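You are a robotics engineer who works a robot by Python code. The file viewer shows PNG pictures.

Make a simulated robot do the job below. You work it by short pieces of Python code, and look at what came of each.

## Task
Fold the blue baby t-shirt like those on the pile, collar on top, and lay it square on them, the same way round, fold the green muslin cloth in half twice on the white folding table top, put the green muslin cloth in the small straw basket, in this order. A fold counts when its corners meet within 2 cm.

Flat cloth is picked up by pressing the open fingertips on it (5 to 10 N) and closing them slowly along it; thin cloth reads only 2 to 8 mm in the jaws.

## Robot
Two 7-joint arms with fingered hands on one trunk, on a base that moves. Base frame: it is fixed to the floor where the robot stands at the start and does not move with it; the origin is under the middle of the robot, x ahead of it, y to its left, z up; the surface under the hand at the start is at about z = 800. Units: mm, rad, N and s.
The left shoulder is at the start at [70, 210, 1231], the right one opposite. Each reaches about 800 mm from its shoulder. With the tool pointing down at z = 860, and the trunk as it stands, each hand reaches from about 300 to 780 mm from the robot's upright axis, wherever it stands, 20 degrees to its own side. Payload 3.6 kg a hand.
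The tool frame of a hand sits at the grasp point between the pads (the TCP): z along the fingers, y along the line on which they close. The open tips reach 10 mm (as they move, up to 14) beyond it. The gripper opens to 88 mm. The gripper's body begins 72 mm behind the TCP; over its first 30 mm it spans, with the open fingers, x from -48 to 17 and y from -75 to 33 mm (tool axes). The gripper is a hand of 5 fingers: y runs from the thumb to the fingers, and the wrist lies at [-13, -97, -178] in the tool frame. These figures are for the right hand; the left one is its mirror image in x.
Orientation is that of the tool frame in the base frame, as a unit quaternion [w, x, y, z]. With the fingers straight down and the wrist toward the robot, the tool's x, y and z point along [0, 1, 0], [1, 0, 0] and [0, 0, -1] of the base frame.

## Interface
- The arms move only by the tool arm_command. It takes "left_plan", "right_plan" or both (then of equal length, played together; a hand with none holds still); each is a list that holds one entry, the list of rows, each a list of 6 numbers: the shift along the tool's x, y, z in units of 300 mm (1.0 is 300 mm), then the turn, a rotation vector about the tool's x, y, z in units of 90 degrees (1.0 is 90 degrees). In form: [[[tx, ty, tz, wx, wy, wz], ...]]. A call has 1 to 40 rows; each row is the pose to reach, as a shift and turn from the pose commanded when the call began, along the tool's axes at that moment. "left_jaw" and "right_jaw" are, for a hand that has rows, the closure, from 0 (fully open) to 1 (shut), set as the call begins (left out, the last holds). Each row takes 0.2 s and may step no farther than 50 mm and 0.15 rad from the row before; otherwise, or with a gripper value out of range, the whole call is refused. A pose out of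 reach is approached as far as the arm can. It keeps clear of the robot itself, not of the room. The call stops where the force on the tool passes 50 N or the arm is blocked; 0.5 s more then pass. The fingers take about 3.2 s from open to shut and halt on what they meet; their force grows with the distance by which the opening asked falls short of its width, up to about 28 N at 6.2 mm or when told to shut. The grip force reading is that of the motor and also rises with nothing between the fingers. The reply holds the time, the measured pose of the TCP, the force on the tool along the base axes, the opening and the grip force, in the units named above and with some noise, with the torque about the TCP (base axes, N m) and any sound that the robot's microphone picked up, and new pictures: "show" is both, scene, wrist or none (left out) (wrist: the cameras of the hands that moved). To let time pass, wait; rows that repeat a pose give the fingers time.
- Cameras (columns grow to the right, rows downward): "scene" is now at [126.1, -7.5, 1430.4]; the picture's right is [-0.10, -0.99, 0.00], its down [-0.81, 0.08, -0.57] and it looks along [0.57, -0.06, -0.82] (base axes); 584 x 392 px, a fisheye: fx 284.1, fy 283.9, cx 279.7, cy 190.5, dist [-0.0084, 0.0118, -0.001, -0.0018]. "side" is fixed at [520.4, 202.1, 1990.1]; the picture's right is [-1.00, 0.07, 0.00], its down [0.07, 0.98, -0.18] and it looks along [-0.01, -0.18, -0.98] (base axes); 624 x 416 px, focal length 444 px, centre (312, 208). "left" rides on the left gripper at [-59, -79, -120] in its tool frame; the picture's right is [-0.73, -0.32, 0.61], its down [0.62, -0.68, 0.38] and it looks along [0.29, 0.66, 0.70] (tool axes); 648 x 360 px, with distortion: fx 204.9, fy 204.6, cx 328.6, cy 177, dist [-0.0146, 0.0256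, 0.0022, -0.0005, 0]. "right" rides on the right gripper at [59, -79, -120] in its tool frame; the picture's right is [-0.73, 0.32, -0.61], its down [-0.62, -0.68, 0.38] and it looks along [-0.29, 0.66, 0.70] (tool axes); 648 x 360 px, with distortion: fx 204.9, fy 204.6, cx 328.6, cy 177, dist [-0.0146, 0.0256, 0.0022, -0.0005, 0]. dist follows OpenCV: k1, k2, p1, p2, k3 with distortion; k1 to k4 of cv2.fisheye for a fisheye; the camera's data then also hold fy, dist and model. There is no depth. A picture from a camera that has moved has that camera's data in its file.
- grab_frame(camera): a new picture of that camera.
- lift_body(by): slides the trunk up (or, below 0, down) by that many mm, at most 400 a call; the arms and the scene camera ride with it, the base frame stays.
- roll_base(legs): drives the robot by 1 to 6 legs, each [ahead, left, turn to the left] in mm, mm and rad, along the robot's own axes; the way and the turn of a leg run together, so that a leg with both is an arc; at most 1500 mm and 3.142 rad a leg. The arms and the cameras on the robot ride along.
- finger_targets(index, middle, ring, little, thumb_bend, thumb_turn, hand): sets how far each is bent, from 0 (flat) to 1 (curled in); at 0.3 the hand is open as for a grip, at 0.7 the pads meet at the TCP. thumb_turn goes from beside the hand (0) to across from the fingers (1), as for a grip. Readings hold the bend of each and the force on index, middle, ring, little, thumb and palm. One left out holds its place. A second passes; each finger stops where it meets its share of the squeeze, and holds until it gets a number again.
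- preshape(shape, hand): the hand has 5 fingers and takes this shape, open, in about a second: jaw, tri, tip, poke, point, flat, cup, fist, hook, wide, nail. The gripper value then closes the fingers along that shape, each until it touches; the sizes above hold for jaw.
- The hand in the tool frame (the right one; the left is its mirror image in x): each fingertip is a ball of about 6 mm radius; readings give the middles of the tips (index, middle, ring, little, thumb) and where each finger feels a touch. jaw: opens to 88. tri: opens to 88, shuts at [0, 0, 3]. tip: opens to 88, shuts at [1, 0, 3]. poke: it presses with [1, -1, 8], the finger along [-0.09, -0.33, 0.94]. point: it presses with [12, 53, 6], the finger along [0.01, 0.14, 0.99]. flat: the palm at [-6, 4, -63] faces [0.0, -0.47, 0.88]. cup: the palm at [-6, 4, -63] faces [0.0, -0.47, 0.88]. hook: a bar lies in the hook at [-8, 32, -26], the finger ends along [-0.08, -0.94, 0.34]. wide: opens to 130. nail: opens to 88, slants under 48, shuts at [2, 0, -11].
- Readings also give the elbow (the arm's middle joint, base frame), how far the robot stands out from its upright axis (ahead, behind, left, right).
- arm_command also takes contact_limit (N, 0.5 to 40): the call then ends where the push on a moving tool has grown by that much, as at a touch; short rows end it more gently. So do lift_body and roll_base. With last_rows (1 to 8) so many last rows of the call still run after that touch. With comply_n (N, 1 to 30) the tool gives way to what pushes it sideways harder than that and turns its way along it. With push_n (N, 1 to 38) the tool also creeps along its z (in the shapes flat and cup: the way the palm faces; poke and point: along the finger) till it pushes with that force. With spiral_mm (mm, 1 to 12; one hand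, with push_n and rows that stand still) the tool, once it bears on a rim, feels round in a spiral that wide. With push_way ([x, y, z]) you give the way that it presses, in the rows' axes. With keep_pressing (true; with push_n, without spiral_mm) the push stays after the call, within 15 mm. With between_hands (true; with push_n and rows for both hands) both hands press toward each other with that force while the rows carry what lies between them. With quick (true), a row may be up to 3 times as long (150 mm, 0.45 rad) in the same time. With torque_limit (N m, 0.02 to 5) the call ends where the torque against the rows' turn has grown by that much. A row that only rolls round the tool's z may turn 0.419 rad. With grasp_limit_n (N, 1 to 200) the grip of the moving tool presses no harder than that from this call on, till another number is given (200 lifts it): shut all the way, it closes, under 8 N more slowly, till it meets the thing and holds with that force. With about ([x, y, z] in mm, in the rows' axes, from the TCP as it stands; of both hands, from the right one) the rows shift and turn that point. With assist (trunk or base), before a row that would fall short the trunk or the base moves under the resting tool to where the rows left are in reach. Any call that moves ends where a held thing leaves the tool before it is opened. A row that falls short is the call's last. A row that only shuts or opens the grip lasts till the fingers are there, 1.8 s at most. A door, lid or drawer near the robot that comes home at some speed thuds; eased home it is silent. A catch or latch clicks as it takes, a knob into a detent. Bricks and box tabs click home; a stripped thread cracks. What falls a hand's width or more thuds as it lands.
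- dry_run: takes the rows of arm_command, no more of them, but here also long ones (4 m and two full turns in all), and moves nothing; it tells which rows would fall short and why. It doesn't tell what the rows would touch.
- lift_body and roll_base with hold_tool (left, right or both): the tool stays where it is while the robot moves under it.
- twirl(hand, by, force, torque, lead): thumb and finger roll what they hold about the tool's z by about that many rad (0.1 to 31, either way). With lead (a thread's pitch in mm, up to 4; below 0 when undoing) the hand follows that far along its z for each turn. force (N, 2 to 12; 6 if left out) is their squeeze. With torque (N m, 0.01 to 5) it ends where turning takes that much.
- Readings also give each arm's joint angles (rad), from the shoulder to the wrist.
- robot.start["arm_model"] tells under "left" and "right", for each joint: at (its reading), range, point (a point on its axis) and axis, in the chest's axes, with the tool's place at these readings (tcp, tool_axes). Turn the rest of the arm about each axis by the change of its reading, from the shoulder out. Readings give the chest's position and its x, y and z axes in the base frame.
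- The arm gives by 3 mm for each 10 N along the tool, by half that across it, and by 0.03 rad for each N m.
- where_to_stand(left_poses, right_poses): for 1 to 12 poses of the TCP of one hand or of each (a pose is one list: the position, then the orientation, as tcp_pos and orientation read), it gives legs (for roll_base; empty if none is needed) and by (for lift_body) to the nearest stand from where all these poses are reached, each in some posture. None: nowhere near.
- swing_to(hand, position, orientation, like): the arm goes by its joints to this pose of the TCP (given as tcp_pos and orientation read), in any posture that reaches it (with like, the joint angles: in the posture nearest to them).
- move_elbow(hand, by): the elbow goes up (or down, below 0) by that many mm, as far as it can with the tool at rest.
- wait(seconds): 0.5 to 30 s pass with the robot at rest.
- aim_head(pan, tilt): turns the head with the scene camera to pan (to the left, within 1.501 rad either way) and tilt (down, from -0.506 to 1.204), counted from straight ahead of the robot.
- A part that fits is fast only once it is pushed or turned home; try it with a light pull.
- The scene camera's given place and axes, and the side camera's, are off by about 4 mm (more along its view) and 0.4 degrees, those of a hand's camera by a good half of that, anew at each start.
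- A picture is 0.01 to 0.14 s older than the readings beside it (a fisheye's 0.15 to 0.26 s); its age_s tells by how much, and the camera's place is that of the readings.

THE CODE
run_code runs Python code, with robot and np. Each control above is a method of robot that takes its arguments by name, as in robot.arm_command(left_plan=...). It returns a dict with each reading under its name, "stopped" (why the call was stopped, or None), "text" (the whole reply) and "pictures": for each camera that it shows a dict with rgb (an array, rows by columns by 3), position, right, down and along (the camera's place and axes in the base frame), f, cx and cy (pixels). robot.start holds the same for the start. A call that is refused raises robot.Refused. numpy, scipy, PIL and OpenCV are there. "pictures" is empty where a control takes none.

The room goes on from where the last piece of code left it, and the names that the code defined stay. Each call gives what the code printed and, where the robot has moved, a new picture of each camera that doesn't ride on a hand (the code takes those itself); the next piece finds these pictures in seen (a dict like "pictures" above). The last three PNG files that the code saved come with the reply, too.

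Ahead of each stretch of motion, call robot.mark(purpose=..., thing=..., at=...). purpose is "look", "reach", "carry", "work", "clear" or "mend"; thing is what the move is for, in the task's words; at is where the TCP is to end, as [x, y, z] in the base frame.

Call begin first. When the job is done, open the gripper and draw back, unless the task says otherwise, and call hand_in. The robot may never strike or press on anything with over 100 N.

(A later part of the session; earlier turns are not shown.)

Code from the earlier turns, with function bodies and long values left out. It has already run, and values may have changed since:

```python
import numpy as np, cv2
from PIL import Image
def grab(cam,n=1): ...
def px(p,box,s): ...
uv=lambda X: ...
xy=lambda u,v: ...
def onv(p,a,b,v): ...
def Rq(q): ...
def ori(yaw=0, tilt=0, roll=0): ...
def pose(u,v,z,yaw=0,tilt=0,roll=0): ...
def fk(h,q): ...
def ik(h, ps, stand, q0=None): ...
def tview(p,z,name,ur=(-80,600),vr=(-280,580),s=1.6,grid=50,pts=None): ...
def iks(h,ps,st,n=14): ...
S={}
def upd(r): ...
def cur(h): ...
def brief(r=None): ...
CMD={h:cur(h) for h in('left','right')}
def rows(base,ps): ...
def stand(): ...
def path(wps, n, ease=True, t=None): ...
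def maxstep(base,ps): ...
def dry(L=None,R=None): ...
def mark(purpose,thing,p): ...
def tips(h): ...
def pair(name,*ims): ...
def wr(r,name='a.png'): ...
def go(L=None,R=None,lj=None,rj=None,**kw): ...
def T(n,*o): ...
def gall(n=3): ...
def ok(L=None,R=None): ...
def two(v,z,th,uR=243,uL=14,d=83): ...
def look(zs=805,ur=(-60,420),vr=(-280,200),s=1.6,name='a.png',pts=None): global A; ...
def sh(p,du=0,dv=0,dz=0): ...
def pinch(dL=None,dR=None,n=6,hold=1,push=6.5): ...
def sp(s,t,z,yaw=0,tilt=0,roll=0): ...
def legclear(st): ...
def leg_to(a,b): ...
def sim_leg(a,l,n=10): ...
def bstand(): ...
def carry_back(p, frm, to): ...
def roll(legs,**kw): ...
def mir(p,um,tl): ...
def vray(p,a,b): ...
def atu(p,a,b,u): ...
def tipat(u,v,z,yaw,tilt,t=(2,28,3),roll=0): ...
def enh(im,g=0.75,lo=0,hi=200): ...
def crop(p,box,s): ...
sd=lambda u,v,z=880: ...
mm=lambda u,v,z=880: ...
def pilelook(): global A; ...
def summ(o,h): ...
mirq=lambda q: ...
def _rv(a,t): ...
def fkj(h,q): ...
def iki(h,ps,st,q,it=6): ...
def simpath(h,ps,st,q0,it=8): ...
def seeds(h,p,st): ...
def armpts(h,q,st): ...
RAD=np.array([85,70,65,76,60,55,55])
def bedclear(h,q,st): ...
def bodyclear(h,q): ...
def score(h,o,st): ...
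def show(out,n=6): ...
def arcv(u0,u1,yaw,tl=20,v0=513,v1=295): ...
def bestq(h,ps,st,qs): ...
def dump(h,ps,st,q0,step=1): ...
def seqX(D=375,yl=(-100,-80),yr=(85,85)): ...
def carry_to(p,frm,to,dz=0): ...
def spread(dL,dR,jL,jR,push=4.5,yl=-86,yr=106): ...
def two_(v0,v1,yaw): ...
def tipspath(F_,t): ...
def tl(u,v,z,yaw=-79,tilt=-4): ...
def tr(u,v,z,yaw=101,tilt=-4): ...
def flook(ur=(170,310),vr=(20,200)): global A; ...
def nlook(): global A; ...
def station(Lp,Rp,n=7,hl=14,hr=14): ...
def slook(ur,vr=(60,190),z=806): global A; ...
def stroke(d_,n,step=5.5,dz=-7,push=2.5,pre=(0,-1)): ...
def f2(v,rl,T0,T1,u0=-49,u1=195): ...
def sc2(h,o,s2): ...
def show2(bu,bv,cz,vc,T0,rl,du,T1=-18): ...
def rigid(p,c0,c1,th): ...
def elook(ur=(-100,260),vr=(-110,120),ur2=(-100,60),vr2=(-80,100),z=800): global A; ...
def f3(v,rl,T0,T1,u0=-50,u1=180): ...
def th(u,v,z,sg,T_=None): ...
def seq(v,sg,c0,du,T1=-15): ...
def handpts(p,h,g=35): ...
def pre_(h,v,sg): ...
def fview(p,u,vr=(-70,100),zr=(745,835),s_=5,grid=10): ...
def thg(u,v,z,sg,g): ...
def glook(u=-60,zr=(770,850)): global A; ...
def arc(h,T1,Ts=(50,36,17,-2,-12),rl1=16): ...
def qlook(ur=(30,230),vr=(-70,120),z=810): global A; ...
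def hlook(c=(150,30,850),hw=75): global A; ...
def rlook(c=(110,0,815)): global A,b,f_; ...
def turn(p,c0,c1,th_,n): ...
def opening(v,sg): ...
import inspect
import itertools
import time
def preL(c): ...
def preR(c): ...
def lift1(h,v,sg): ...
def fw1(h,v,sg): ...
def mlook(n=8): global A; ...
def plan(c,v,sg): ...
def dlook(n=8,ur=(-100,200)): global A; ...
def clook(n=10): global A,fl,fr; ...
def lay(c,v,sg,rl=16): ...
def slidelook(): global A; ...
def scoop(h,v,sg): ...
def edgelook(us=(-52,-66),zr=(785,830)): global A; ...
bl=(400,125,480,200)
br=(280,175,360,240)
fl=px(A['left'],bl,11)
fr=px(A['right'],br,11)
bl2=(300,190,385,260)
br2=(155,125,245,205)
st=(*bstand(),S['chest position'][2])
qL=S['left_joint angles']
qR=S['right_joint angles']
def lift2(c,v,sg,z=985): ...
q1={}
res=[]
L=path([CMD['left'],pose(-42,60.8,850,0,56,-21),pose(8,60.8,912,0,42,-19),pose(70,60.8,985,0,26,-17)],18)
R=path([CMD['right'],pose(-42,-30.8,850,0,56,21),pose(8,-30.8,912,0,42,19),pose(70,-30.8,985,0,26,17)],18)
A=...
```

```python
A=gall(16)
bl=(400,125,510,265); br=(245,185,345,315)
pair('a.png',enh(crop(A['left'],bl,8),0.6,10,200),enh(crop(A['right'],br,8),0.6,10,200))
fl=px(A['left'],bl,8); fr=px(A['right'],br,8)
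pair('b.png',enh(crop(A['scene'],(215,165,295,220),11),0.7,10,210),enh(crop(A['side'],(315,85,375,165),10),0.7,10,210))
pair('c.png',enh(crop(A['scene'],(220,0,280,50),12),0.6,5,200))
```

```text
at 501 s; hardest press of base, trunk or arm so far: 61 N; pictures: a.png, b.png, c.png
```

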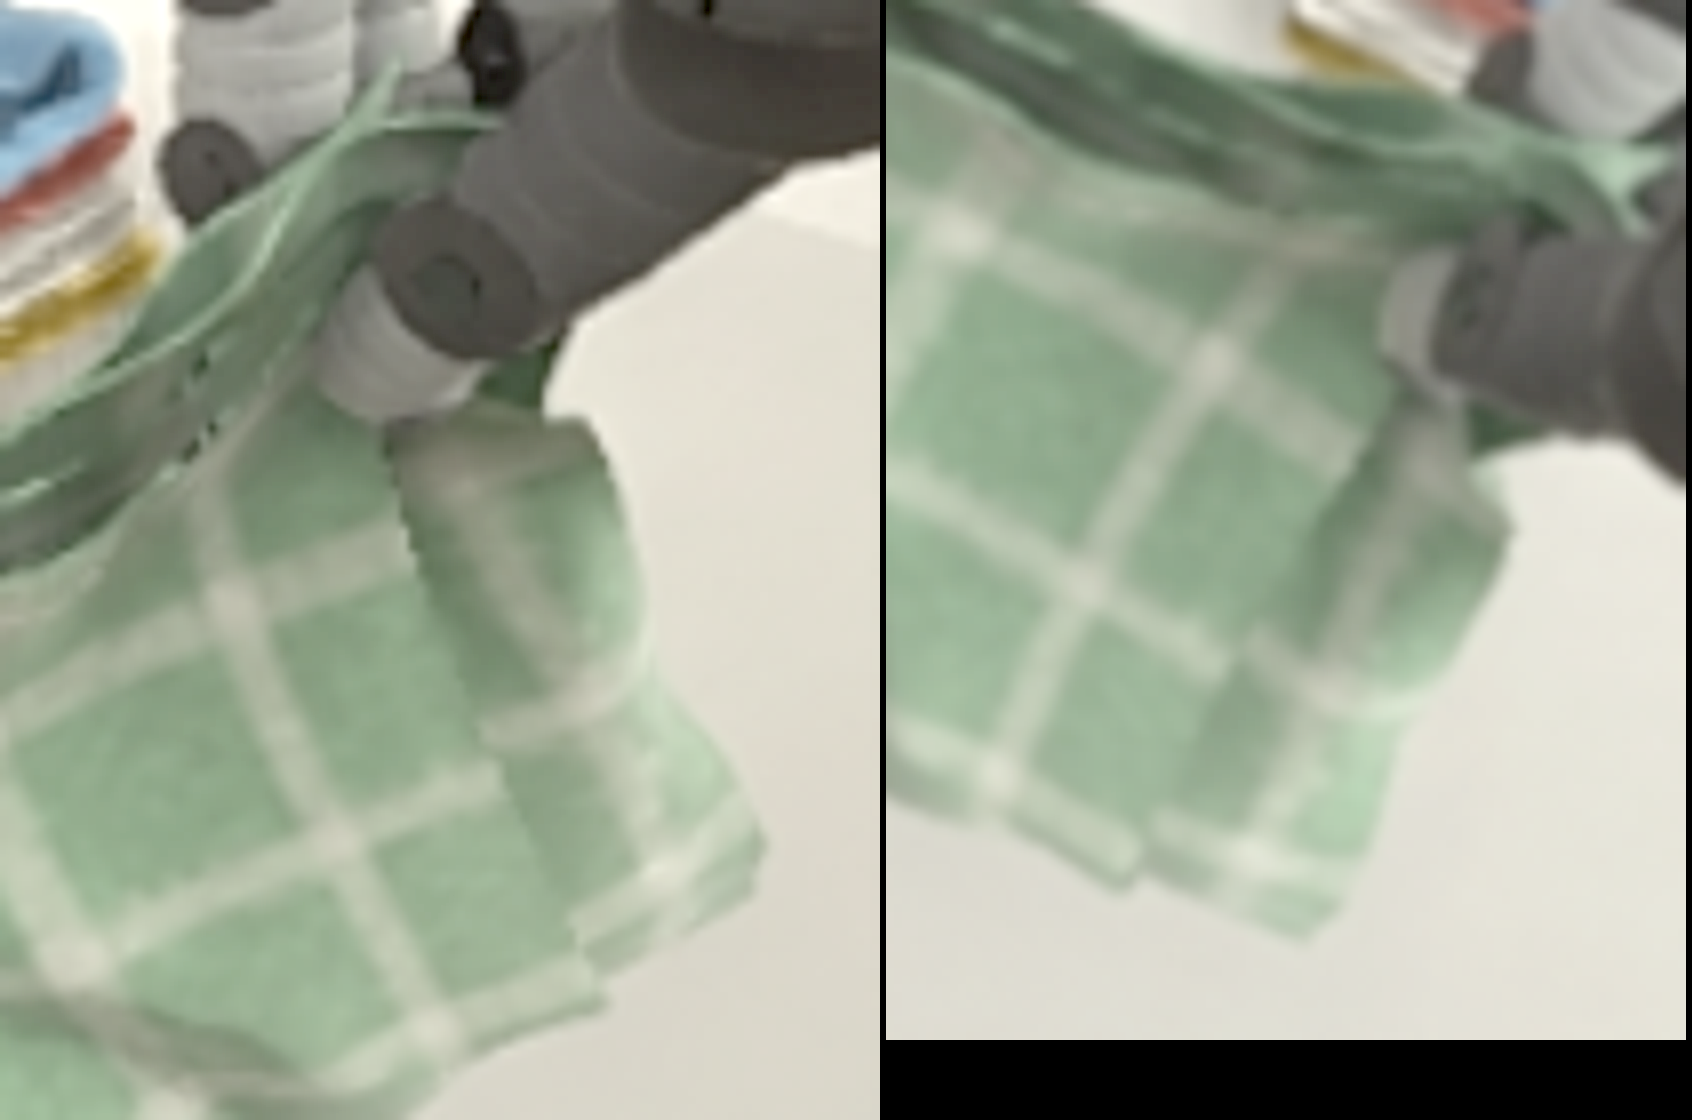

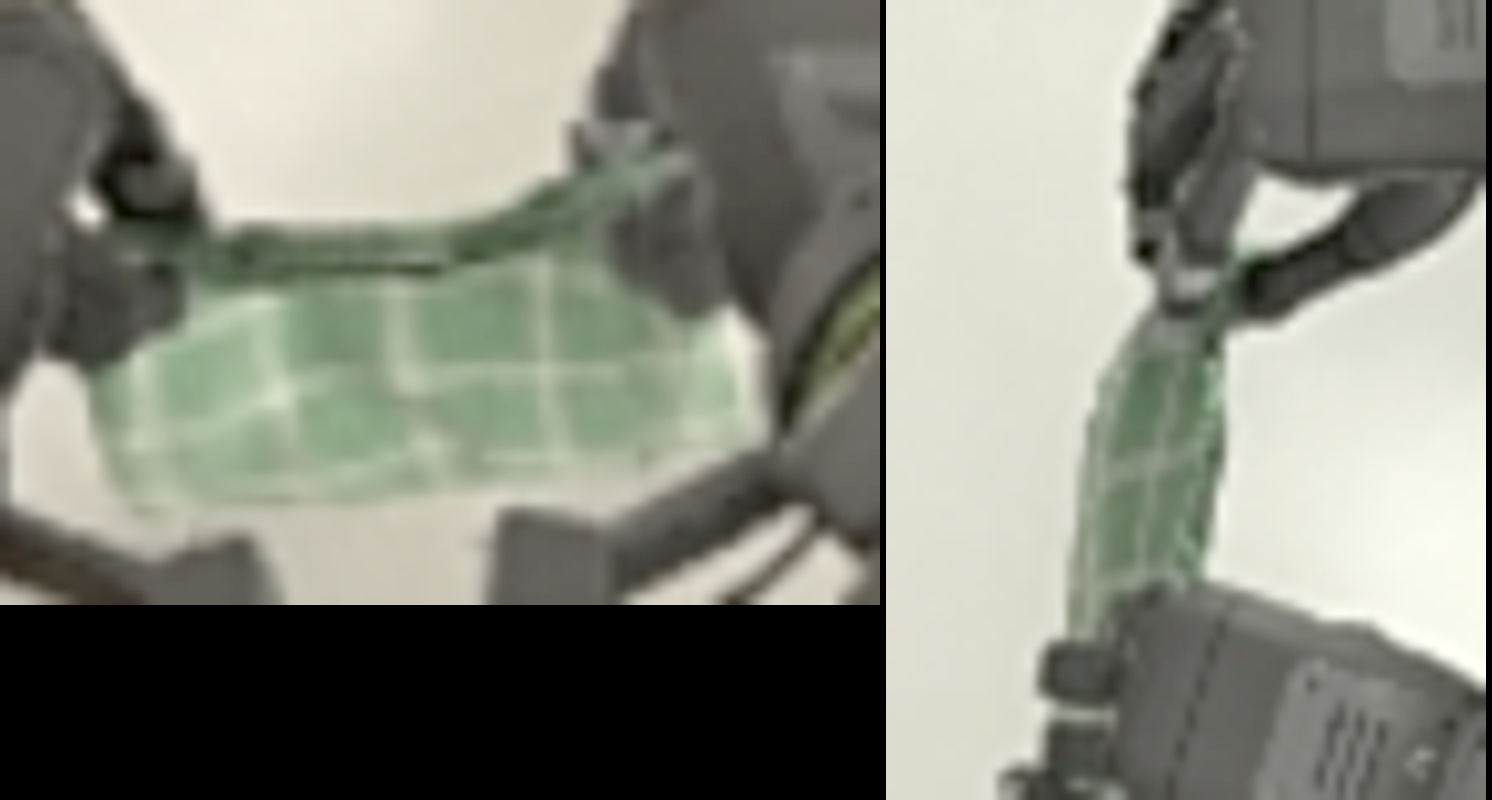

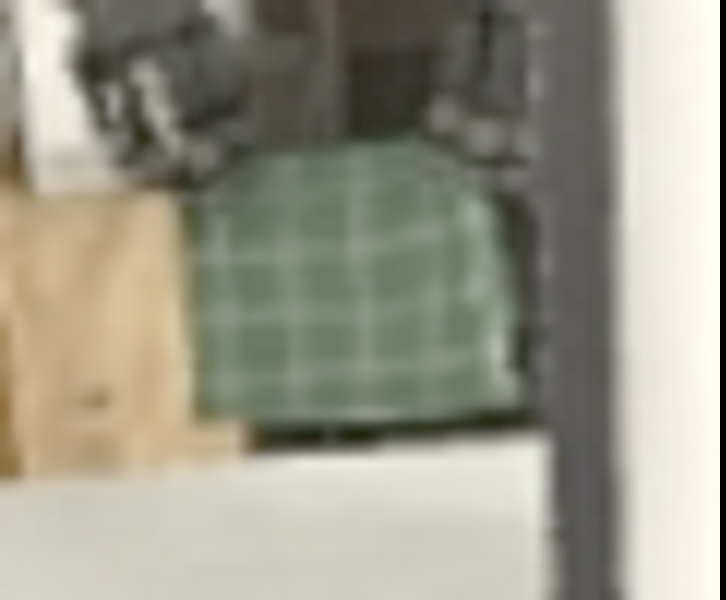

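```python
o_=886
P_={}
for n,a,b_ in[('4 x2',(232,600),(1215,360)),('4 x3',(338,845),(1090,580)),('4 x4',(440,1030),(997,775)),('4 edge s2',(408,535),(1350,462)),('4 edge s3',(503,780),(1225,668)),('4 edge s4',(592,968),(1140,850)),('4 spine',(605,1005),(1128,888)),
  ('3 x2',(462,485),(1430,470)),('3 edge s2',(595,435),(1512,525)),('3 x3',(585,700),(1325,690)),('3 edge s3',(648,655),(1420,705)),('3 x4',(665,875),(1250,850)),('3 edge s4',(748,805),(1350,875)),('3 spine',(750,893),(1305,938)),('P1',(402,62),(1672,155))]:
    P_[n]=T(n,fl(*a),fr(b_[0]-o_,b_[1]))
for a,b_ in[('4 x2','4 edge s2'),('4 x3','4 edge s3'),('3 x2','3 edge s2'),('3 x3','3 edge s3'),('3 x4','3 edge s4'),('4 edge s2','3 edge s2'),('4 edge s3','3 edge s3'),('4 edge s4','3 edge s4'),('4 x2','4 x3'),('4 x3','4 x4'),('4 edge s4','4 spine'),('3 x2','3 x3')]: print(a,b_,np.linalg.norm(P_[a]-P_[b_]).round(1))
```

```text
4 x2 [ 77.8 -11.9] 949.7 [0.0, 0.0]
4 x3 [ 73.6 -11.6] 917.8 [0.5, 0.5]
4 x4 [ 68.4 -13.1] 891.3 [0.1, 0.1]
4 edge s2 [ 73.6 -28.9] 950.0 [0.3, 0.3]
4 edge s3 [ 70.8 -28.9] 918.5 [0.4, 0.4]
4 edge s4 [ 70.2 -31.7] 887.4 [0.4, 0.4]
4 spine [ 73.  -33.5] 876.8 [0.3, 0.3]
3 x2 [ 77. -37.] 950.2 [0.3, 0.3]
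3 edge s2 [ 68.  -45.1] 956.3 [0.5, 0.5]
3 x3 [ 70.4 -39.3] 923.3 [0.0, 0.0]
3 edge s3 [ 78.2 -51.3] 917.7 [0.9, 0.9]
3 x4 [ 70.9 -42.6] 894.7 [0.3, 0.3]
3 edge s4 [ 72.8 -54.5] 896.1 [0.2, 0.2]
3 spine [ 78.9 -56.8] 874.5 [0.1, 0.1]
P1 [ 69.7 -38.1] 1000.0 [0.4, 0.4]
4 x2 4 edge s2 17.5
4 x3 4 edge s3 17.5
3 x2 3 edge s2 13.5
3 x3 3 edge s3 15.3
3 x4 3 edge s4 12.1
4 edge s2 3 edge s2 18.2
4 edge s3 3 edge s3 23.6
4 edge s4 3 edge s4 24.5
4 x2 4 x3 32.2
4 x3 4 x4 27.0
4 edge s4 4 spine 11.1
3 x2 3 x3 27.8
at 501 s; hardest press of base, trunk or arm so far: 61 N; pictures: none, as the robot has not moved
```

```python
qL=S['left_joint angles'];qR=S['right_joint angles']; st=(*bstand(),S['chest position'][2])
def layL(c): return path([c,pose(320,326,975,0,14,-19),pose(320,326,924,0,8,-19),pose(348,320,912,0,0,-19),pose(386,308,886,0,-11,-20),pose(414,299,858,0,-20,-20),pose(440,299,895,0,-20,-20)],20)
def layR(c): return path([c,pose(320,235,975,0,14,15),pose(320,235,924,0,8,15),pose(346,229,914,0,0,14),pose(383,217,892,0,-11,12),pose(408,209,873,0,-20,11),pose(435,205,905,0,-20,11)],20)
def tuck(c): return path([c,pose(420,260,900,-35,10,0),pose(428,224,860,-55,22,0),pose(428,224,816,-55,22,0)],12)
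res=[]
for bu,bv,hd in itertools.product([-200,-170,-140],[50,80,110,140],[8,14,20]):
    s2=(bu,bv,hd,st[3]); sc=[];inf=[]
    for h,f,q in(('left',layL,qL),('right',layR,qR)):
        c=carry_to(CMD[h],st,s2); ps=f(c)
        if h=='left': ps=ps+tuck(ps[-1])
        o=simpath(h,ps,s2,q); sc.append(sc2(h,o,s2)); s_=score(h,o,s2); inf+=[round(s_[1]),round(s_[2]),round(min(x[0][3] for x in o),2),round(max(x[0][3] for x in o),2)]
    res.append((round(min(sc),2),bu,bv,hd,np.round(sc,2).tolist(),np.array(inf).tolist(),legclear(np.array([bu,bv,hd],float))))
res.sort(key=lambda r:-r[0])
for r in res[:14]: print(r)
```

```text
(np.float64(0.05), -170, 110, 8, [0.13, 0.05], [19.0, 117.0, 0.63, 2.15, 351.0, 50.0, 0.88, 2.07], [86, 132])
(np.float64(-0.0), -170, 80, 8, [0.04, -0.0], [6.0, 123.0, 0.59, 2.15, 351.0, 46.0, 0.72, 2.07], [57, 160])
(np.float64(-0.07), -170, 50, 8, [-0.01, -0.07], [-2.0, 127.0, 0.52, 2.16, 351.0, 48.0, 0.47, 2.06], [28, 189])
(np.float64(-0.11), -140, 50, 8, [-0.11, -0.05], [-16.0, 124.0, 0.85, 2.18, 351.0, 41.0, 0.83, 2.07], [22, 183])
(np.float64(-0.67), -170, 140, 8, [0.17, -0.67], [25.0, 112.0, 0.64, 2.15, 351.0, 42.0, 0.96, 2.08], [116, 103])
(np.float64(-0.76), -140, 80, 8, [-0.03, -0.76], [-5.0, 124.0, 0.89, 2.18, 352.0, 36.0, 0.94, 2.08], [52, 154])
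(np.float64(-0.79), -170, 80, 14, [-0.79, -0.67], [27.0, 121.0, 0.21, 2.14, 352.0, 45.0, 0.92, 2.07], [69, 155])
(np.float64(-1.26), -170, 50, 14, [-1.26, 0.03], [22.0, 122.0, 0.23, 2.14, 352.0, 45.0, 0.81, 2.06], [40, 184])
(np.float64(-1.31), -170, 110, 14, [-0.59, -1.31], [35.0, 115.0, 0.29, 2.14, 352.0, 42.0, 1.03, 2.09], [98, 127])
(np.float64(-1.32), -200, 140, 8, [-1.32, 0.08], [31.0, 115.0, 0.22, 2.13, 351.0, 71.0, 0.72, 2.07], [123, 115])
(np.float64(-1.39), -200, 80, 8, [-1.39, -0.6], [15.0, 128.0, 0.13, 2.14, 352.0, 56.0, 0.22, 2.05], [66, 170])
(np.float64(-1.45), -140, 50, 14, [0.08, -1.45], [12.0, 120.0, 0.63, 2.15, 352.0, 37.0, 0.98, 2.08], [33, 176])
(np.float64(-1.99), -140, 110, 8, [0.09, -1.99], [13.0, 123.0, 0.91, 2.18, 352.0, 33.0, 1.04, 2.09], [81, 124])
(np.float64(-2.28), -170, 80, 20, [-2.28, -1.7], [42.0, 115.0, 0.26, 2.13, 352.0, 39.0, 1.09, 2.09], [79, 153])
at 501 s; hardest press of base, trunk or arm so far: 61 N; pictures: none, as the robot has not moved
```

```python
def layL(c,tf=-14): return path([c,pose(320,326,960,0,18,-19),pose(320,326,924,0,14,-19),pose(348,320,912,0,6,-19),pose(386,308,886,0,tf/2,-19),pose(412,299,858,0,tf,-19),pose(435,299,890,0,tf,-19)],16)
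def layR(c,tf=-14): return path([c,pose(320,235,960,0,18,17),pose(320,235,924,0,14,17),pose(346,229,914,0,6,16),pose(383,217,892,0,tf/2,15),pose(406,209,873,0,tf,15),pose(430,205,900,0,tf,15)],16)
res=[]; t0=time.time()
for dz in(0,-70):
  for bu,bv,hd in itertools.product([-200,-175,-150],[90,120,150],[0,7,14]):
    s2=(bu,bv,hd,st[3]+dz); sc=[];inf=[]
    for h,f,q in(('left',layL,qL),('right',layR,qR)):
        c=carry_to(CMD[h],st,s2); ps=f(c)
        o=simpath(h,ps,s2,q); sc.append(sc2(h,o,s2)); s_=score(h,o,s2); inf+=[f"{h[0]} bed{s_[1]:.0f} body{s_[2]:.0f} q4min{min(x[0][3] for x in o):.2f} "+summ(o,h)[:22]]
    res.append((round(min(sc),2),dz,bu,bv,hd,inf))
res.sort(key=lambda r:-r[0])
for r in res[:14]: print(r)
print(S['trunk travel left (down, up)'])
```

```text
(np.float64(0.18), 0, -200, 150, 7, ['l bed29 body132 q4min0.75 err 0 marg 0.39(j4) el', 'r bed363 body74 q4min0.96 err 0 marg 0.18(j6) el'])
(np.float64(0.16), 0, -200, 120, 7, ['l bed33 body132 q4min0.74 err 0 marg 0.38(j4) el', 'r bed363 body64 q4min0.86 err 0 marg 0.19(j6) el'])
(np.float64(0.14), 0, -175, 120, 7, ['l bed29 body129 q4min0.98 err 0 marg 0.36(j4) el', 'r bed362 body63 q4min1.05 err 0 marg 0.14(j6) el'])
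(np.float64(0.12), 0, -175, 150, 7, ['l bed24 body129 q4min0.99 err 0 marg 0.37(j4) el', 'r bed362 body74 q4min1.14 err 0 marg 0.12(j6) el'])
(np.float64(0.1), 0, -175, 90, 7, ['l bed15 body129 q4min0.96 err 0 marg 0.36(j4) el', 'r bed362 body55 q4min0.93 err 0 marg 0.16(j6) el'])
(np.float64(0.1), 0, -175, 90, 14, ['l bed37 body131 q4min0.70 err 0 marg 0.39(j4) el', 'r bed363 body65 q4min1.14 err 0 marg 0.10(j6) el'])
(np.float64(0.08), 0, -175, 120, 14, ['l bed46 body129 q4min0.72 err 0 marg 0.39(j4) el', 'r bed363 body76 q4min1.23 err 0 marg 0.08(j6) el'])
(np.float64(0.08), 0, -175, 150, 0, ['l bed11 body124 q4min1.17 err 0 marg 0.34(j4) el', 'r bed362 body62 q4min0.93 err 0 marg 0.18(j6) el'])
(np.float64(0.08), 0, -150, 120, 7, ['l bed25 body125 q4min1.16 err 0 marg 0.34(j4) el', 'r bed363 body62 q4min1.20 err 0 marg 0.08(j6) el'])
(np.float64(0.07), 0, -200, 90, 7, ['l bed20 body131 q4min0.71 err 0 marg 0.38(j4) el', 'r bed362 body57 q4min0.71 err 0 marg 0.22(j6) el'])
(np.float64(0.07), 0, -200, 150, 0, ['l bed17 body127 q4min0.99 err 0 marg 0.36(j4) el', 'r bed362 body63 q4min0.69 err 0 marg 0.22(j2) el'])
(np.float64(0.07), 0, -175, 150, 14, ['l bed35 body126 q4min0.73 err 0 marg 0.39(j4) el', 'r bed363 body89 q4min1.31 err 0 marg 0.07(j6) el'])
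(np.float64(0.06), 0, -150, 90, 14, ['l bed33 body128 q4min0.95 err 0 marg 0.37(j4) el', 'r bed363 body64 q4min1.28 err 0 marg 0.06(j6) el'])
(np.float64(0.06), 0, -150, 150, 7, ['l bed19 body124 q4min1.16 err 0 marg 0.33(j6) el', 'r bed363 body73 q4min1.28 err 0 marg 0.06(j6) el'])
[-814.0, 126.0]
at 501 s; hardest press of base, trunk or arm so far: 61 N; pictures: none, as the robot has not moved
```

```python
def layL(c,tf=0,rl=17): return path([c,pose(320,326,965,0,22,-rl),pose(320,326,924,0,18,-rl),pose(348,320,912,0,12,-rl),pose(386,308,886,0,(tf+12)/2,-rl),pose(412,299,858,0,tf,-rl),pose(435,299,890,0,tf,-rl)],16)
def layR(c,tf=0,rl=15): return path([c,pose(320,235,965,0,22,rl),pose(320,235,924,0,18,rl),pose(346,229,914,0,12,rl),pose(383,217,892,0,(tf+12)/2,rl),pose(406,209,872,0,tf,rl),pose(430,205,900,0,tf,rl)],16)
for tf,dz in((0,0),(-6,0),(0,50)):
  res=[]
  for bu,bv,hd in itertools.product([-230,-205,-180],[90,120,150],[7,12,17]):
    s2=(bu,bv,hd,st[3]+dz); sc=[];inf=[]
    for h,f,q in(('left',layL,qL),('right',layR,qR)):
        c=carry_to(CMD[h],st,s2); ps=f(c,tf)
        o=simpath(h,ps,s2,q); sc.append(sc2(h,o,s2)); s_=score(h,o,s2); inf+=[f"{h[0]} bed{s_[1]:.0f} body{s_[2]:.0f} q2min{min(x[0][1] for x in o):.2f} q4min{min(x[0][3] for x in o):.2f} "+summ(o,h)[:20]]
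    res.append((round(float(min(sc)),2),tf,dz,bu,bv,hd,inf))
  res.sort(key=lambda r:-r[0])
  for r in res[:5]: print(r)
```

```text
(0.24, 0, 0, -230, 150, 7, ['l bed37 body132 q2min0.21 q4min0.81 err 0 marg 0.40(j4) ', 'r bed359 body74 q2min0.03 q4min1.01 err 0 marg 0.29(j6) '])
(0.23, 0, 0, -205, 120, 7, ['l bed39 body130 q2min0.35 q4min1.02 err 0 marg 0.38(j4) ', 'r bed358 body63 q2min-0.02 q4min1.08 err 0 marg 0.24(j6) '])
(0.21, 0, 0, -205, 90, 12, ['l bed41 body133 q2min0.26 q4min0.84 err 0 marg 0.40(j4) ', 'r bed359 body62 q2min-0.00 q4min1.11 err 0 marg 0.21(j6) '])
(0.21, 0, 0, -205, 120, 12, ['l bed47 body133 q2min0.21 q4min0.86 err 0 marg 0.40(j4) ', 'r bed358 body72 q2min0.08 q4min1.21 err 0 marg 0.21(j6) '])
(0.21, 0, 0, -205, 150, 7, ['l bed32 body130 q2min0.29 q4min1.03 err 0 marg 0.39(j4) ', 'r bed358 body73 q2min0.06 q4min1.17 err 0 marg 0.24(j6) '])
(0.21, -6, 0, -205, 150, 7, ['l bed32 body131 q2min0.24 q4min0.92 err 0 marg 0.39(j4) ', 'r bed359 body73 q2min0.03 q4min1.08 err 0 marg 0.25(j6) '])
(0.21, -6, 0, -205, 150, 12, ['l bed39 body131 q2min0.09 q4min0.73 err 0 marg 0.41(j4) ', 'r bed358 body84 q2min0.14 q4min1.21 err 0 marg 0.21(j6) '])
(0.2, -6, 0, -230, 150, 7, ['l bed37 body132 q2min0.14 q4min0.65 err 0 marg 0.40(j4) ', 'r bed358 body74 q2min-0.00 q4min0.90 err 0 marg 0.28(j6) '])
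(0.2, -6, 0, -205, 90, 12, ['l bed41 body133 q2min0.19 q4min0.70 err 0 marg 0.40(j4) ', 'r bed358 body62 q2min-0.03 q4min1.03 err 0 marg 0.20(j6) '])
(0.2, -6, 0, -205, 120, 7, ['l bed39 body130 q2min0.30 q4min0.91 err 0 marg 0.38(j4) ', 'r bed359 body63 q2min-0.05 q4min0.99 err 0 marg 0.24(j6) '])
(0.16, 0, 50, -180, 150, 17, ['l bed24 body115 q2min0.02 q4min0.66 err 0 marg 0.43(j2) ', 'r bed357 body94 q2min0.23 q4min1.36 err 0 marg 0.30(j6) '])
(0.12, 0, 50, -205, 150, 12, ['l bed18 body123 q2min0.06 q4min0.58 err 0 marg 0.46(j2) ', 'r bed358 body81 q2min0.14 q4min1.12 err 0 marg 0.36(j6) '])
(0.12, 0, 50, -180, 120, 17, ['l bed18 body124 q2min0.08 q4min0.66 err 0 marg 0.48(j2) ', 'r bed357 body80 q2min0.15 q4min1.29 err 0 marg 0.29(j6) '])
(0.12, 0, 50, -180, 150, 12, ['l bed18 body124 q2min0.18 q4min0.86 err 0 marg 0.51(j4) ', 'r bed358 body82 q2min0.16 q4min1.26 err 0 marg 0.33(j6) '])
(0.09, 0, 50, -180, 90, 17, ['l bed14 body132 q2min0.12 q4min0.63 err 0 marg 0.51(j4) ', 'r bed357 body68 q2min0.07 q4min1.20 err 0 marg 0.28(j6) '])
at 501 s; hardest press of base, trunk or arm so far: 61 N; pictures: none, as the robot has not moved
```

```python
tgt=np.array([-212,120,11.])
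for f in np.linspace(0,1,6):
    s2=(*(bstand()+(tgt-bstand())*f),st[3]); print(np.round(s2,0),round(bedclear('left',qL,s2)),legclear(np.array(s2[:3])))
mark('carry','green muslin cloth',carry_to(CMD['left'],st,(*tgt,st[3])))
r=roll([leg_to(bstand(),tgt)]); print(r['stopped'])
A=gall(8)
pair('a.png',enh(crop(A['left'],(200,40,600,360),2),0.75,5,210),enh(crop(A['right'],(48,40,448,360),2),0.75,5,210))
pair('b.png',enh(tview(A['scene'],850,None,(260,540),(160,420),2.8,grid=20),0.9,0,230),enh(tview(A['side'],850,None,(260,540),(160,420),2.8,grid=20),0.9,0,230))
pair('c.png',enh(tview(A['left'],850,None,(260,540),(160,420),2.8,grid=20),0.9,0,230),enh(tview(A['right'],850,None,(260,540),(160,420),2.8,grid=20),0.9,0,230))
```

```text
[-424.  -11.    0. 1278.] 164 [189, 368]
[-382.   15.    2. 1278.] 140 [154, 321]
[-339.   41.    5. 1278.] 123 [127, 274]
[-297.   67.    7. 1278.] 114 [109, 227]
[-254.   94.    9. 1278.] 114 [105, 181]
[-212.  120.   11. 1278.] 89 [113, 137]
stopped: None clock 503.2
left [259.8 280.3] 983.6 yaw 3 w 0.0 gf 10.4 F [0.3, -2.0, -1.0] ff [0.0, 0.0, 0.0, 0.0, 0.1, 0.1] q [0.23, 0.54, -0.73, 2.17, -0.13, -1.01, 1.05] elb [-128.5  494.6] 1017.0
right [276.8 190.5] 983.3 yaw 18 w 0.0 gf 10.0 F [1.1, 1.6, -0.2] ff [0.0, 0.0, 0.1, 0.1, 0.1, 0.1] q [0.21, 0.36, -0.74, 2.12, -0.24, -1.08, 0.99] elb [  -4.2 -143.3] 995.0
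[-213.2  116.3   11.1]
None
at 504 s; hardest press of base, trunk or arm so far: 61 N; pictures: scene, side, a.png, b.png, c.png
```

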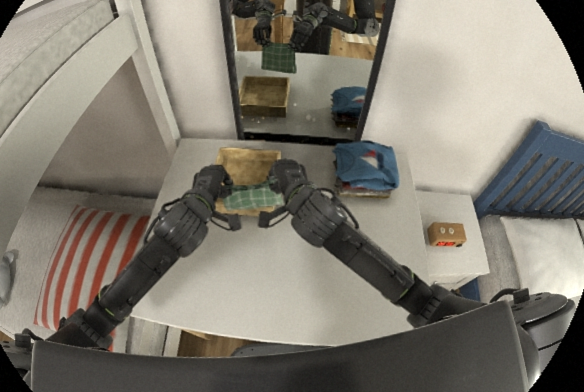

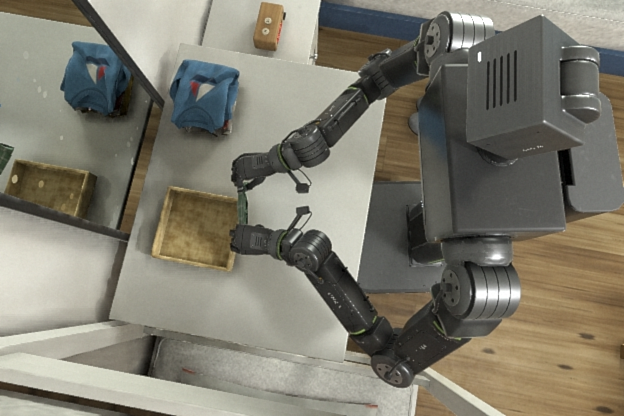

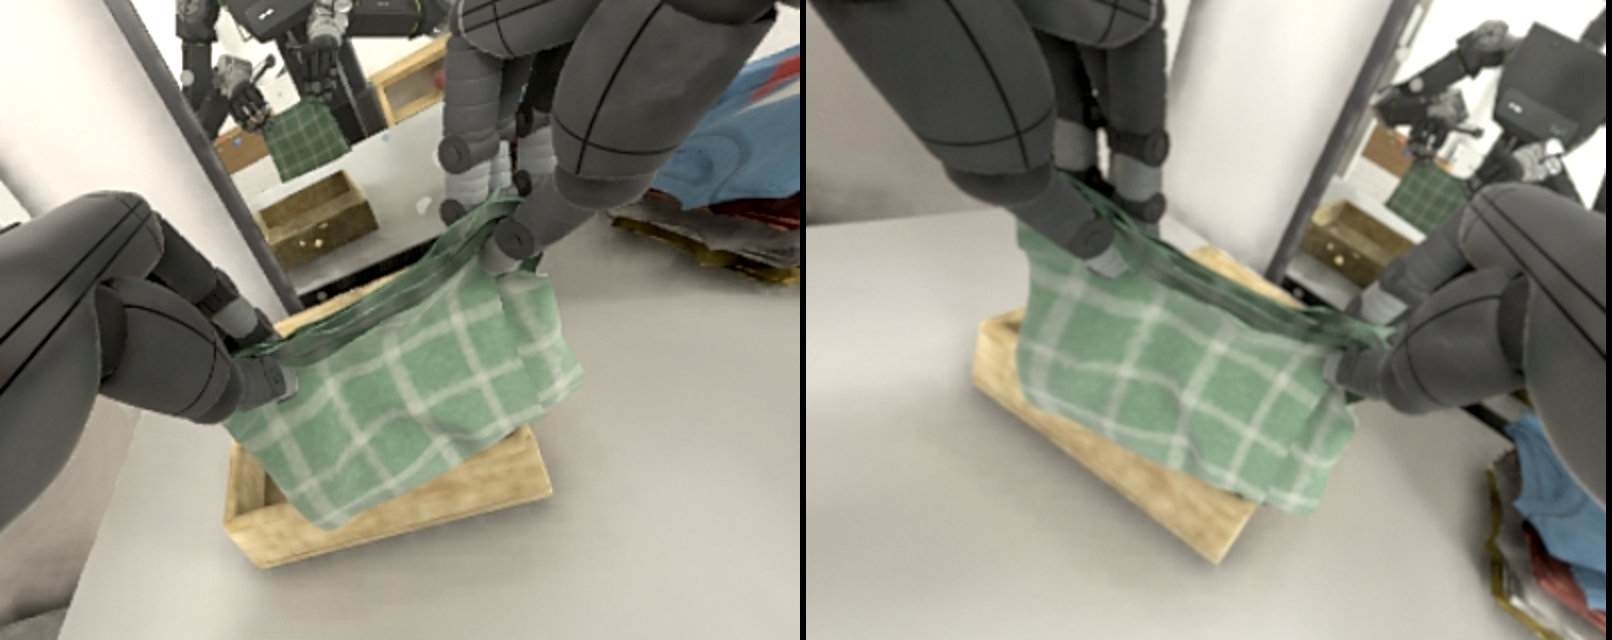

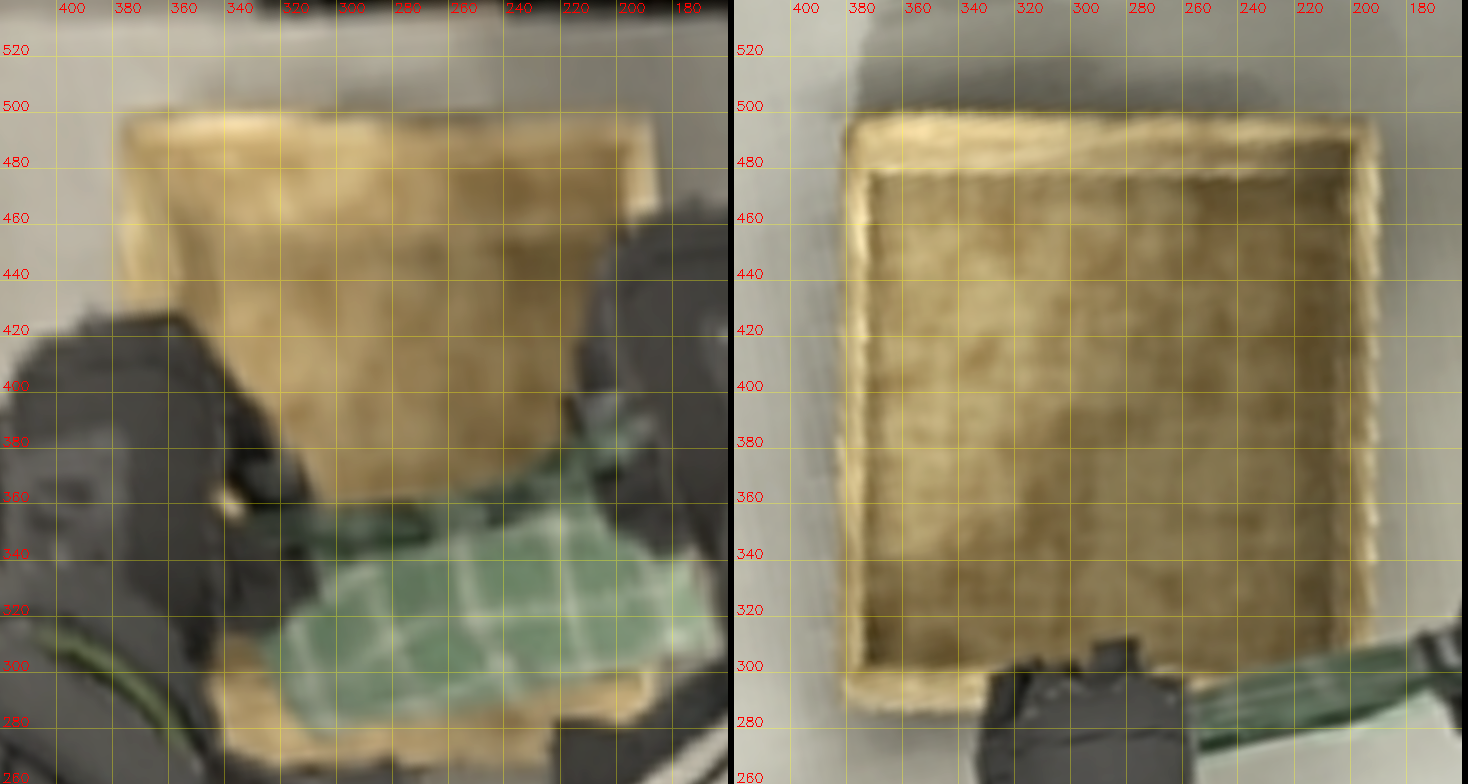

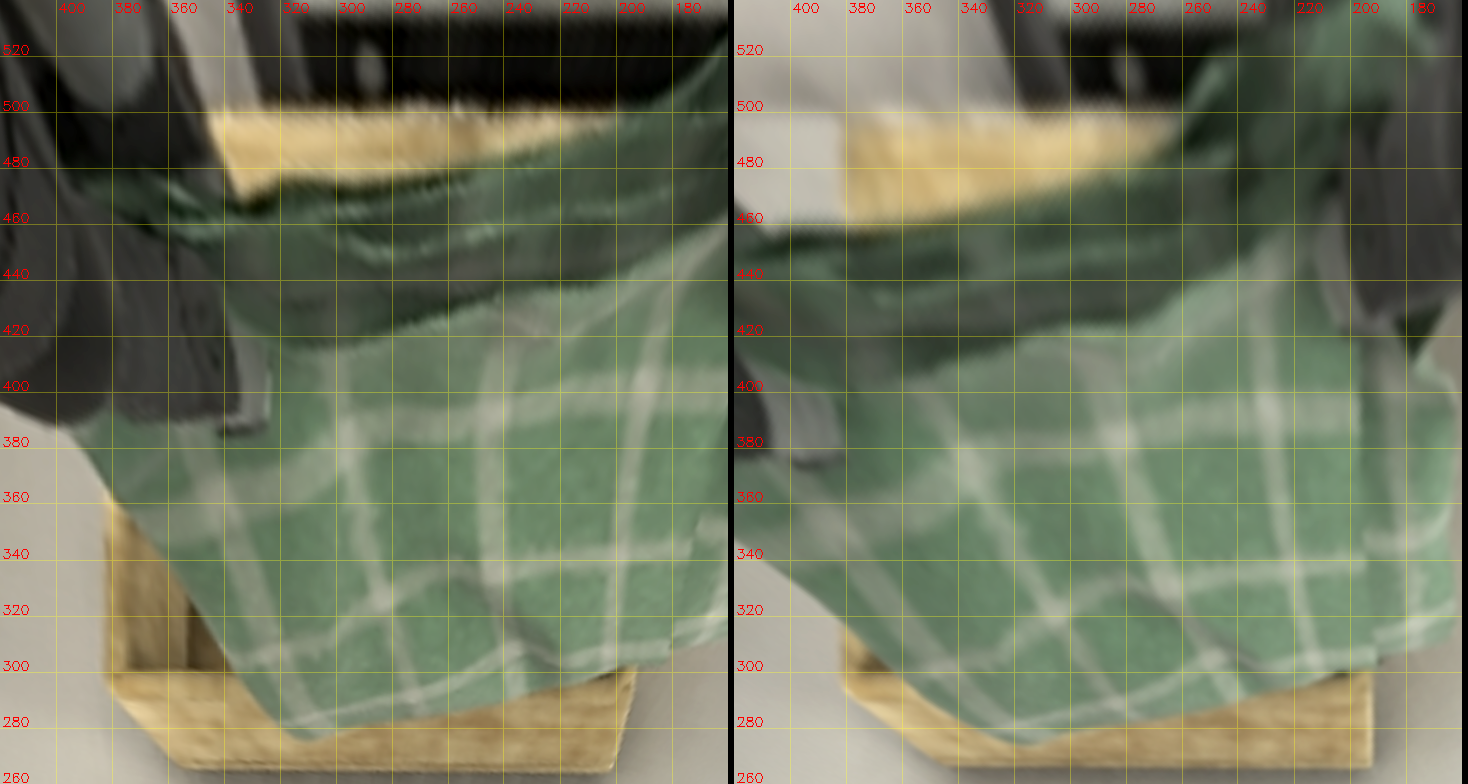

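```python
import inspect
A=gall(3)
up=lambda im,s: np.array(Image.fromarray(im).resize((int(im.shape[1]*s),int(im.shape[0]*s)),Image.LANCZOS))
pair('a.png',up(A['side']['rgb'],1.5),up(A['scene']['rgb'],1.5))
pair('b.png',up(enh(A['left']['rgb']),1.45),up(enh(A['right']['rgb']),1.45))
print(tips('left'));print(tips('right'))
print(S['left_finger forces'],S['right_finger forces'],S['left_width'],S['right_width'])
st=(*bstand(),S['chest position'][2]); qL=S['left_joint angles']; qR=S['right_joint angles']
```

```text
[[262.3 277.8 981.9]
 [261.7 287.3 978.6]
 [256.5 302.  977.1]
 [266.9 318.7 989. ]
 [252.  279.1 976.8]]
[[279.3 198.  983.2]
 [280.9 183.  977.9]
 [282.1 168.9 976. ]
 [298.8 157.4 989.2]
 [270.5 191.6 977.6]]
[0.0, 0.0, 0.0, 0.0, 0.1, 0.1] [0.0, 0.0, 0.1, 0.1, 0.1, 0.1] 0.0 0.0
at 504 s; hardest press of base, trunk or arm so far: 61 N; pictures: a.png, b.png
```

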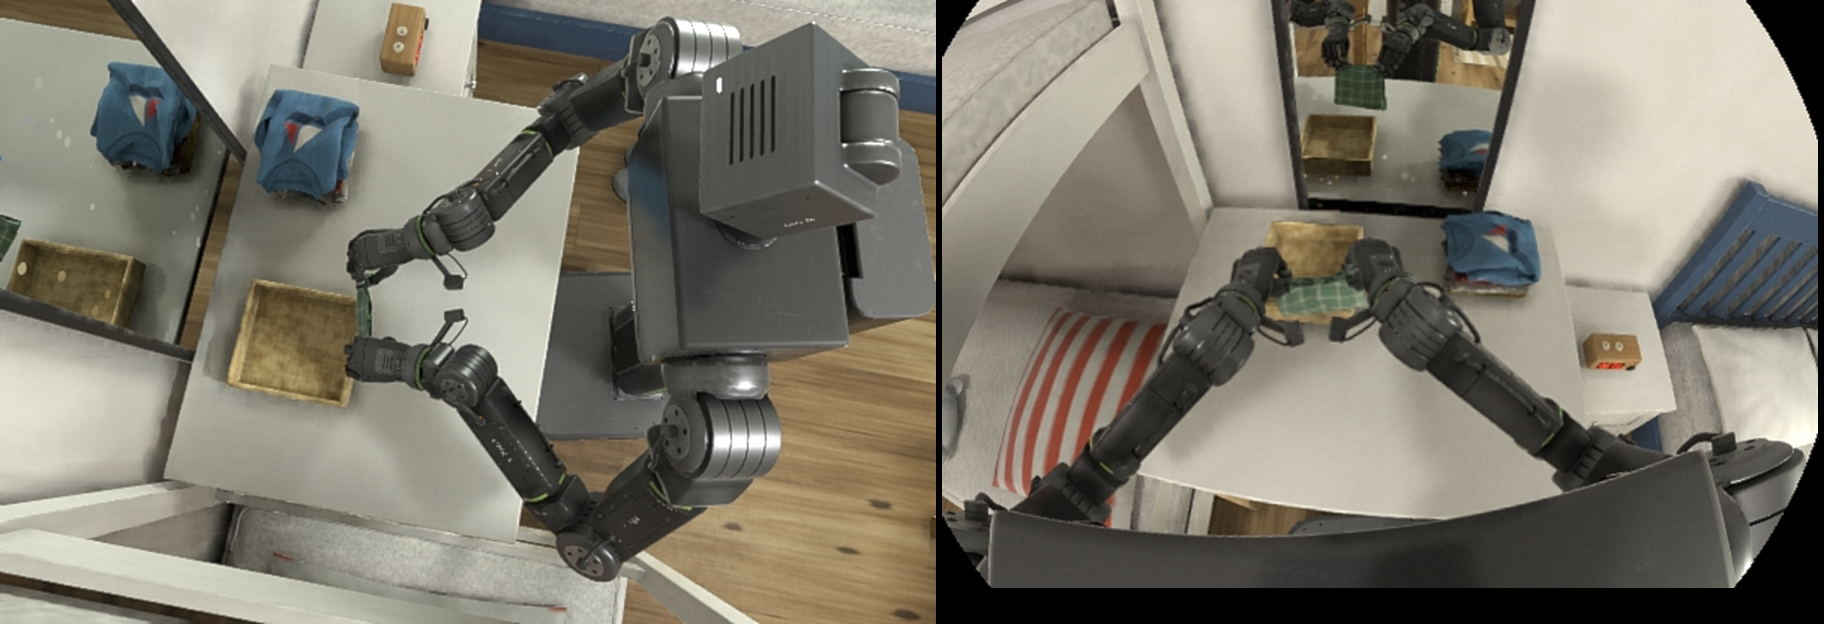

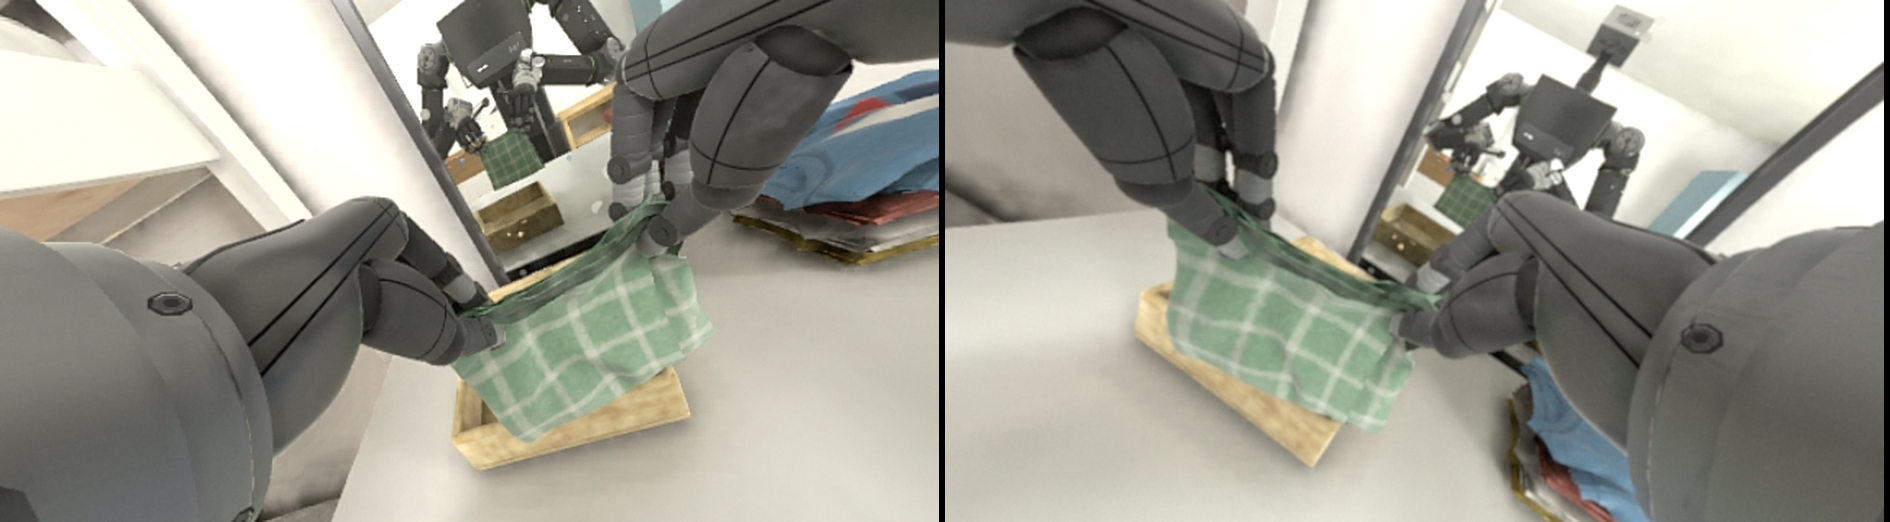

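```python
tt=[0,75,125]
L1=path([CMD['left'],pose(319,326,972,0,22,-17),pose(321,326,925,0,18,-17)],10,t=tt)
R1=path([CMD['right'],pose(319,235,972,0,22,16),pose(321,235,925,0,18,15)],10,t=tt)
for a,b in zip(L1,R1): print(np.round([*uv(a[0]),a[0][2]],0),np.round([*uv(b[0]),b[0][2]],0),round(np.linalg.norm(a[0]-b[0]),1))
for h,ps,q in(('left',L1,qL),('right',R1,qR)):
    o=simpath(h,ps,st,q); print(h,summ(o,h),score(h,o,st))
print(ok(L1,R1))
```

```text
[269. 288. 983.] [284. 198. 983.] 91.2
[282. 297. 983.] [292. 207. 983.] 90.9
[295. 308. 981.] [302. 218. 981.] 90.8
[308. 318. 979.] [310. 227. 979.] 90.8
[316. 324. 975.] [317. 233. 975.] 91.0
[319. 326. 971.] [319. 235. 971.] 91.0
[320. 326. 961.] [320. 235. 961.] 91.0
[321. 326. 948.] [321. 235. 948.] 91.0
[321. 326. 935.] [321. 235. 935.] 91.0
[321. 326. 925.] [321. 235. 925.] 91.0
left err 0 marg 0.40(j4) elb v 499..536 z 1025..1069 u -124..-81 (np.float64(0.21401151440716298), np.float64(42.802302881432595), np.float64(131.45347444450718))
right err 0 marg 0.21(j6) elb v -131..-59 z 994..997 u 0..18 (np.float64(0.21460159879697938), np.float64(358.5762294777927), np.float64(69.2776957978075))
True
at 504 s; hardest press of base, trunk or arm so far: 61 N; pictures: scene, side
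```

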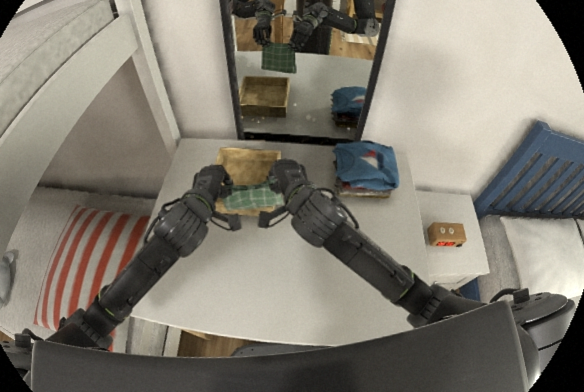

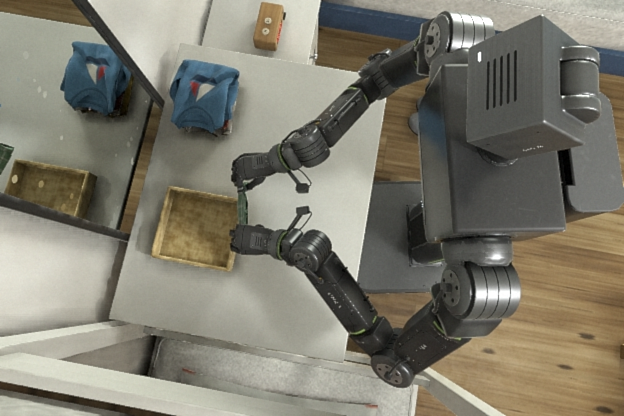

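```python
mark('carry','green muslin cloth',R1[-1])
r=go(L1,R1)
A=gall(3)
pair('a.png',up(A['side']['rgb'],1.5),up(A['scene']['rgb'],1.5))
pair('b.png',up(enh(A['left']['rgb']),1.45),up(enh(A['right']['rgb']),1.45))
print(tips('left'));print(tips('right'))
```

```text
['hardest press of base, trunk or arm so far: 61 N', 'stops so far: 1']
stopped: None clock 507.0
left [321.2 326.1] 924.6 yaw -5 w 0.0 gf 9.7 F [0.0, -1.8, -0.2] ff [0.0, 0.1, 0.0, 0.0, 0.0, 0.1] q [0.47, 0.64, -0.81, 1.76, 0.39, -0.69, 0.79] elb [-82.5 528.9] 1056.0
right [321.2 235. ] 925.6 yaw 5 w 0.0 gf 10.1 F [0.6, 0.5, -0.2] ff [0.0, 0.0, 0.0, 0.1, 0.0, 0.1] q [0.32, 0.1, -0.75, 1.73, -0.37, -1.14, 1.09] elb [ 13.2 -60.6] 993.0
[[323.  323.1 922.6]
 [323.6 332.6 919.2]
 [320.9 348.  918.1]
 [335.6 362.6 928. ]
 [312.5 326.3 919. ]]
[[325.  241.8 924.8]
 [323.1 226.7 920.1]
 [321.5 212.5 918.9]
 [337.4 198.5 930.5]
 [314.5 237.1 920.7]]
at 507 s; hardest press of base, trunk or arm so far: 61 N; pictures: scene, side, a.png, b.png
```

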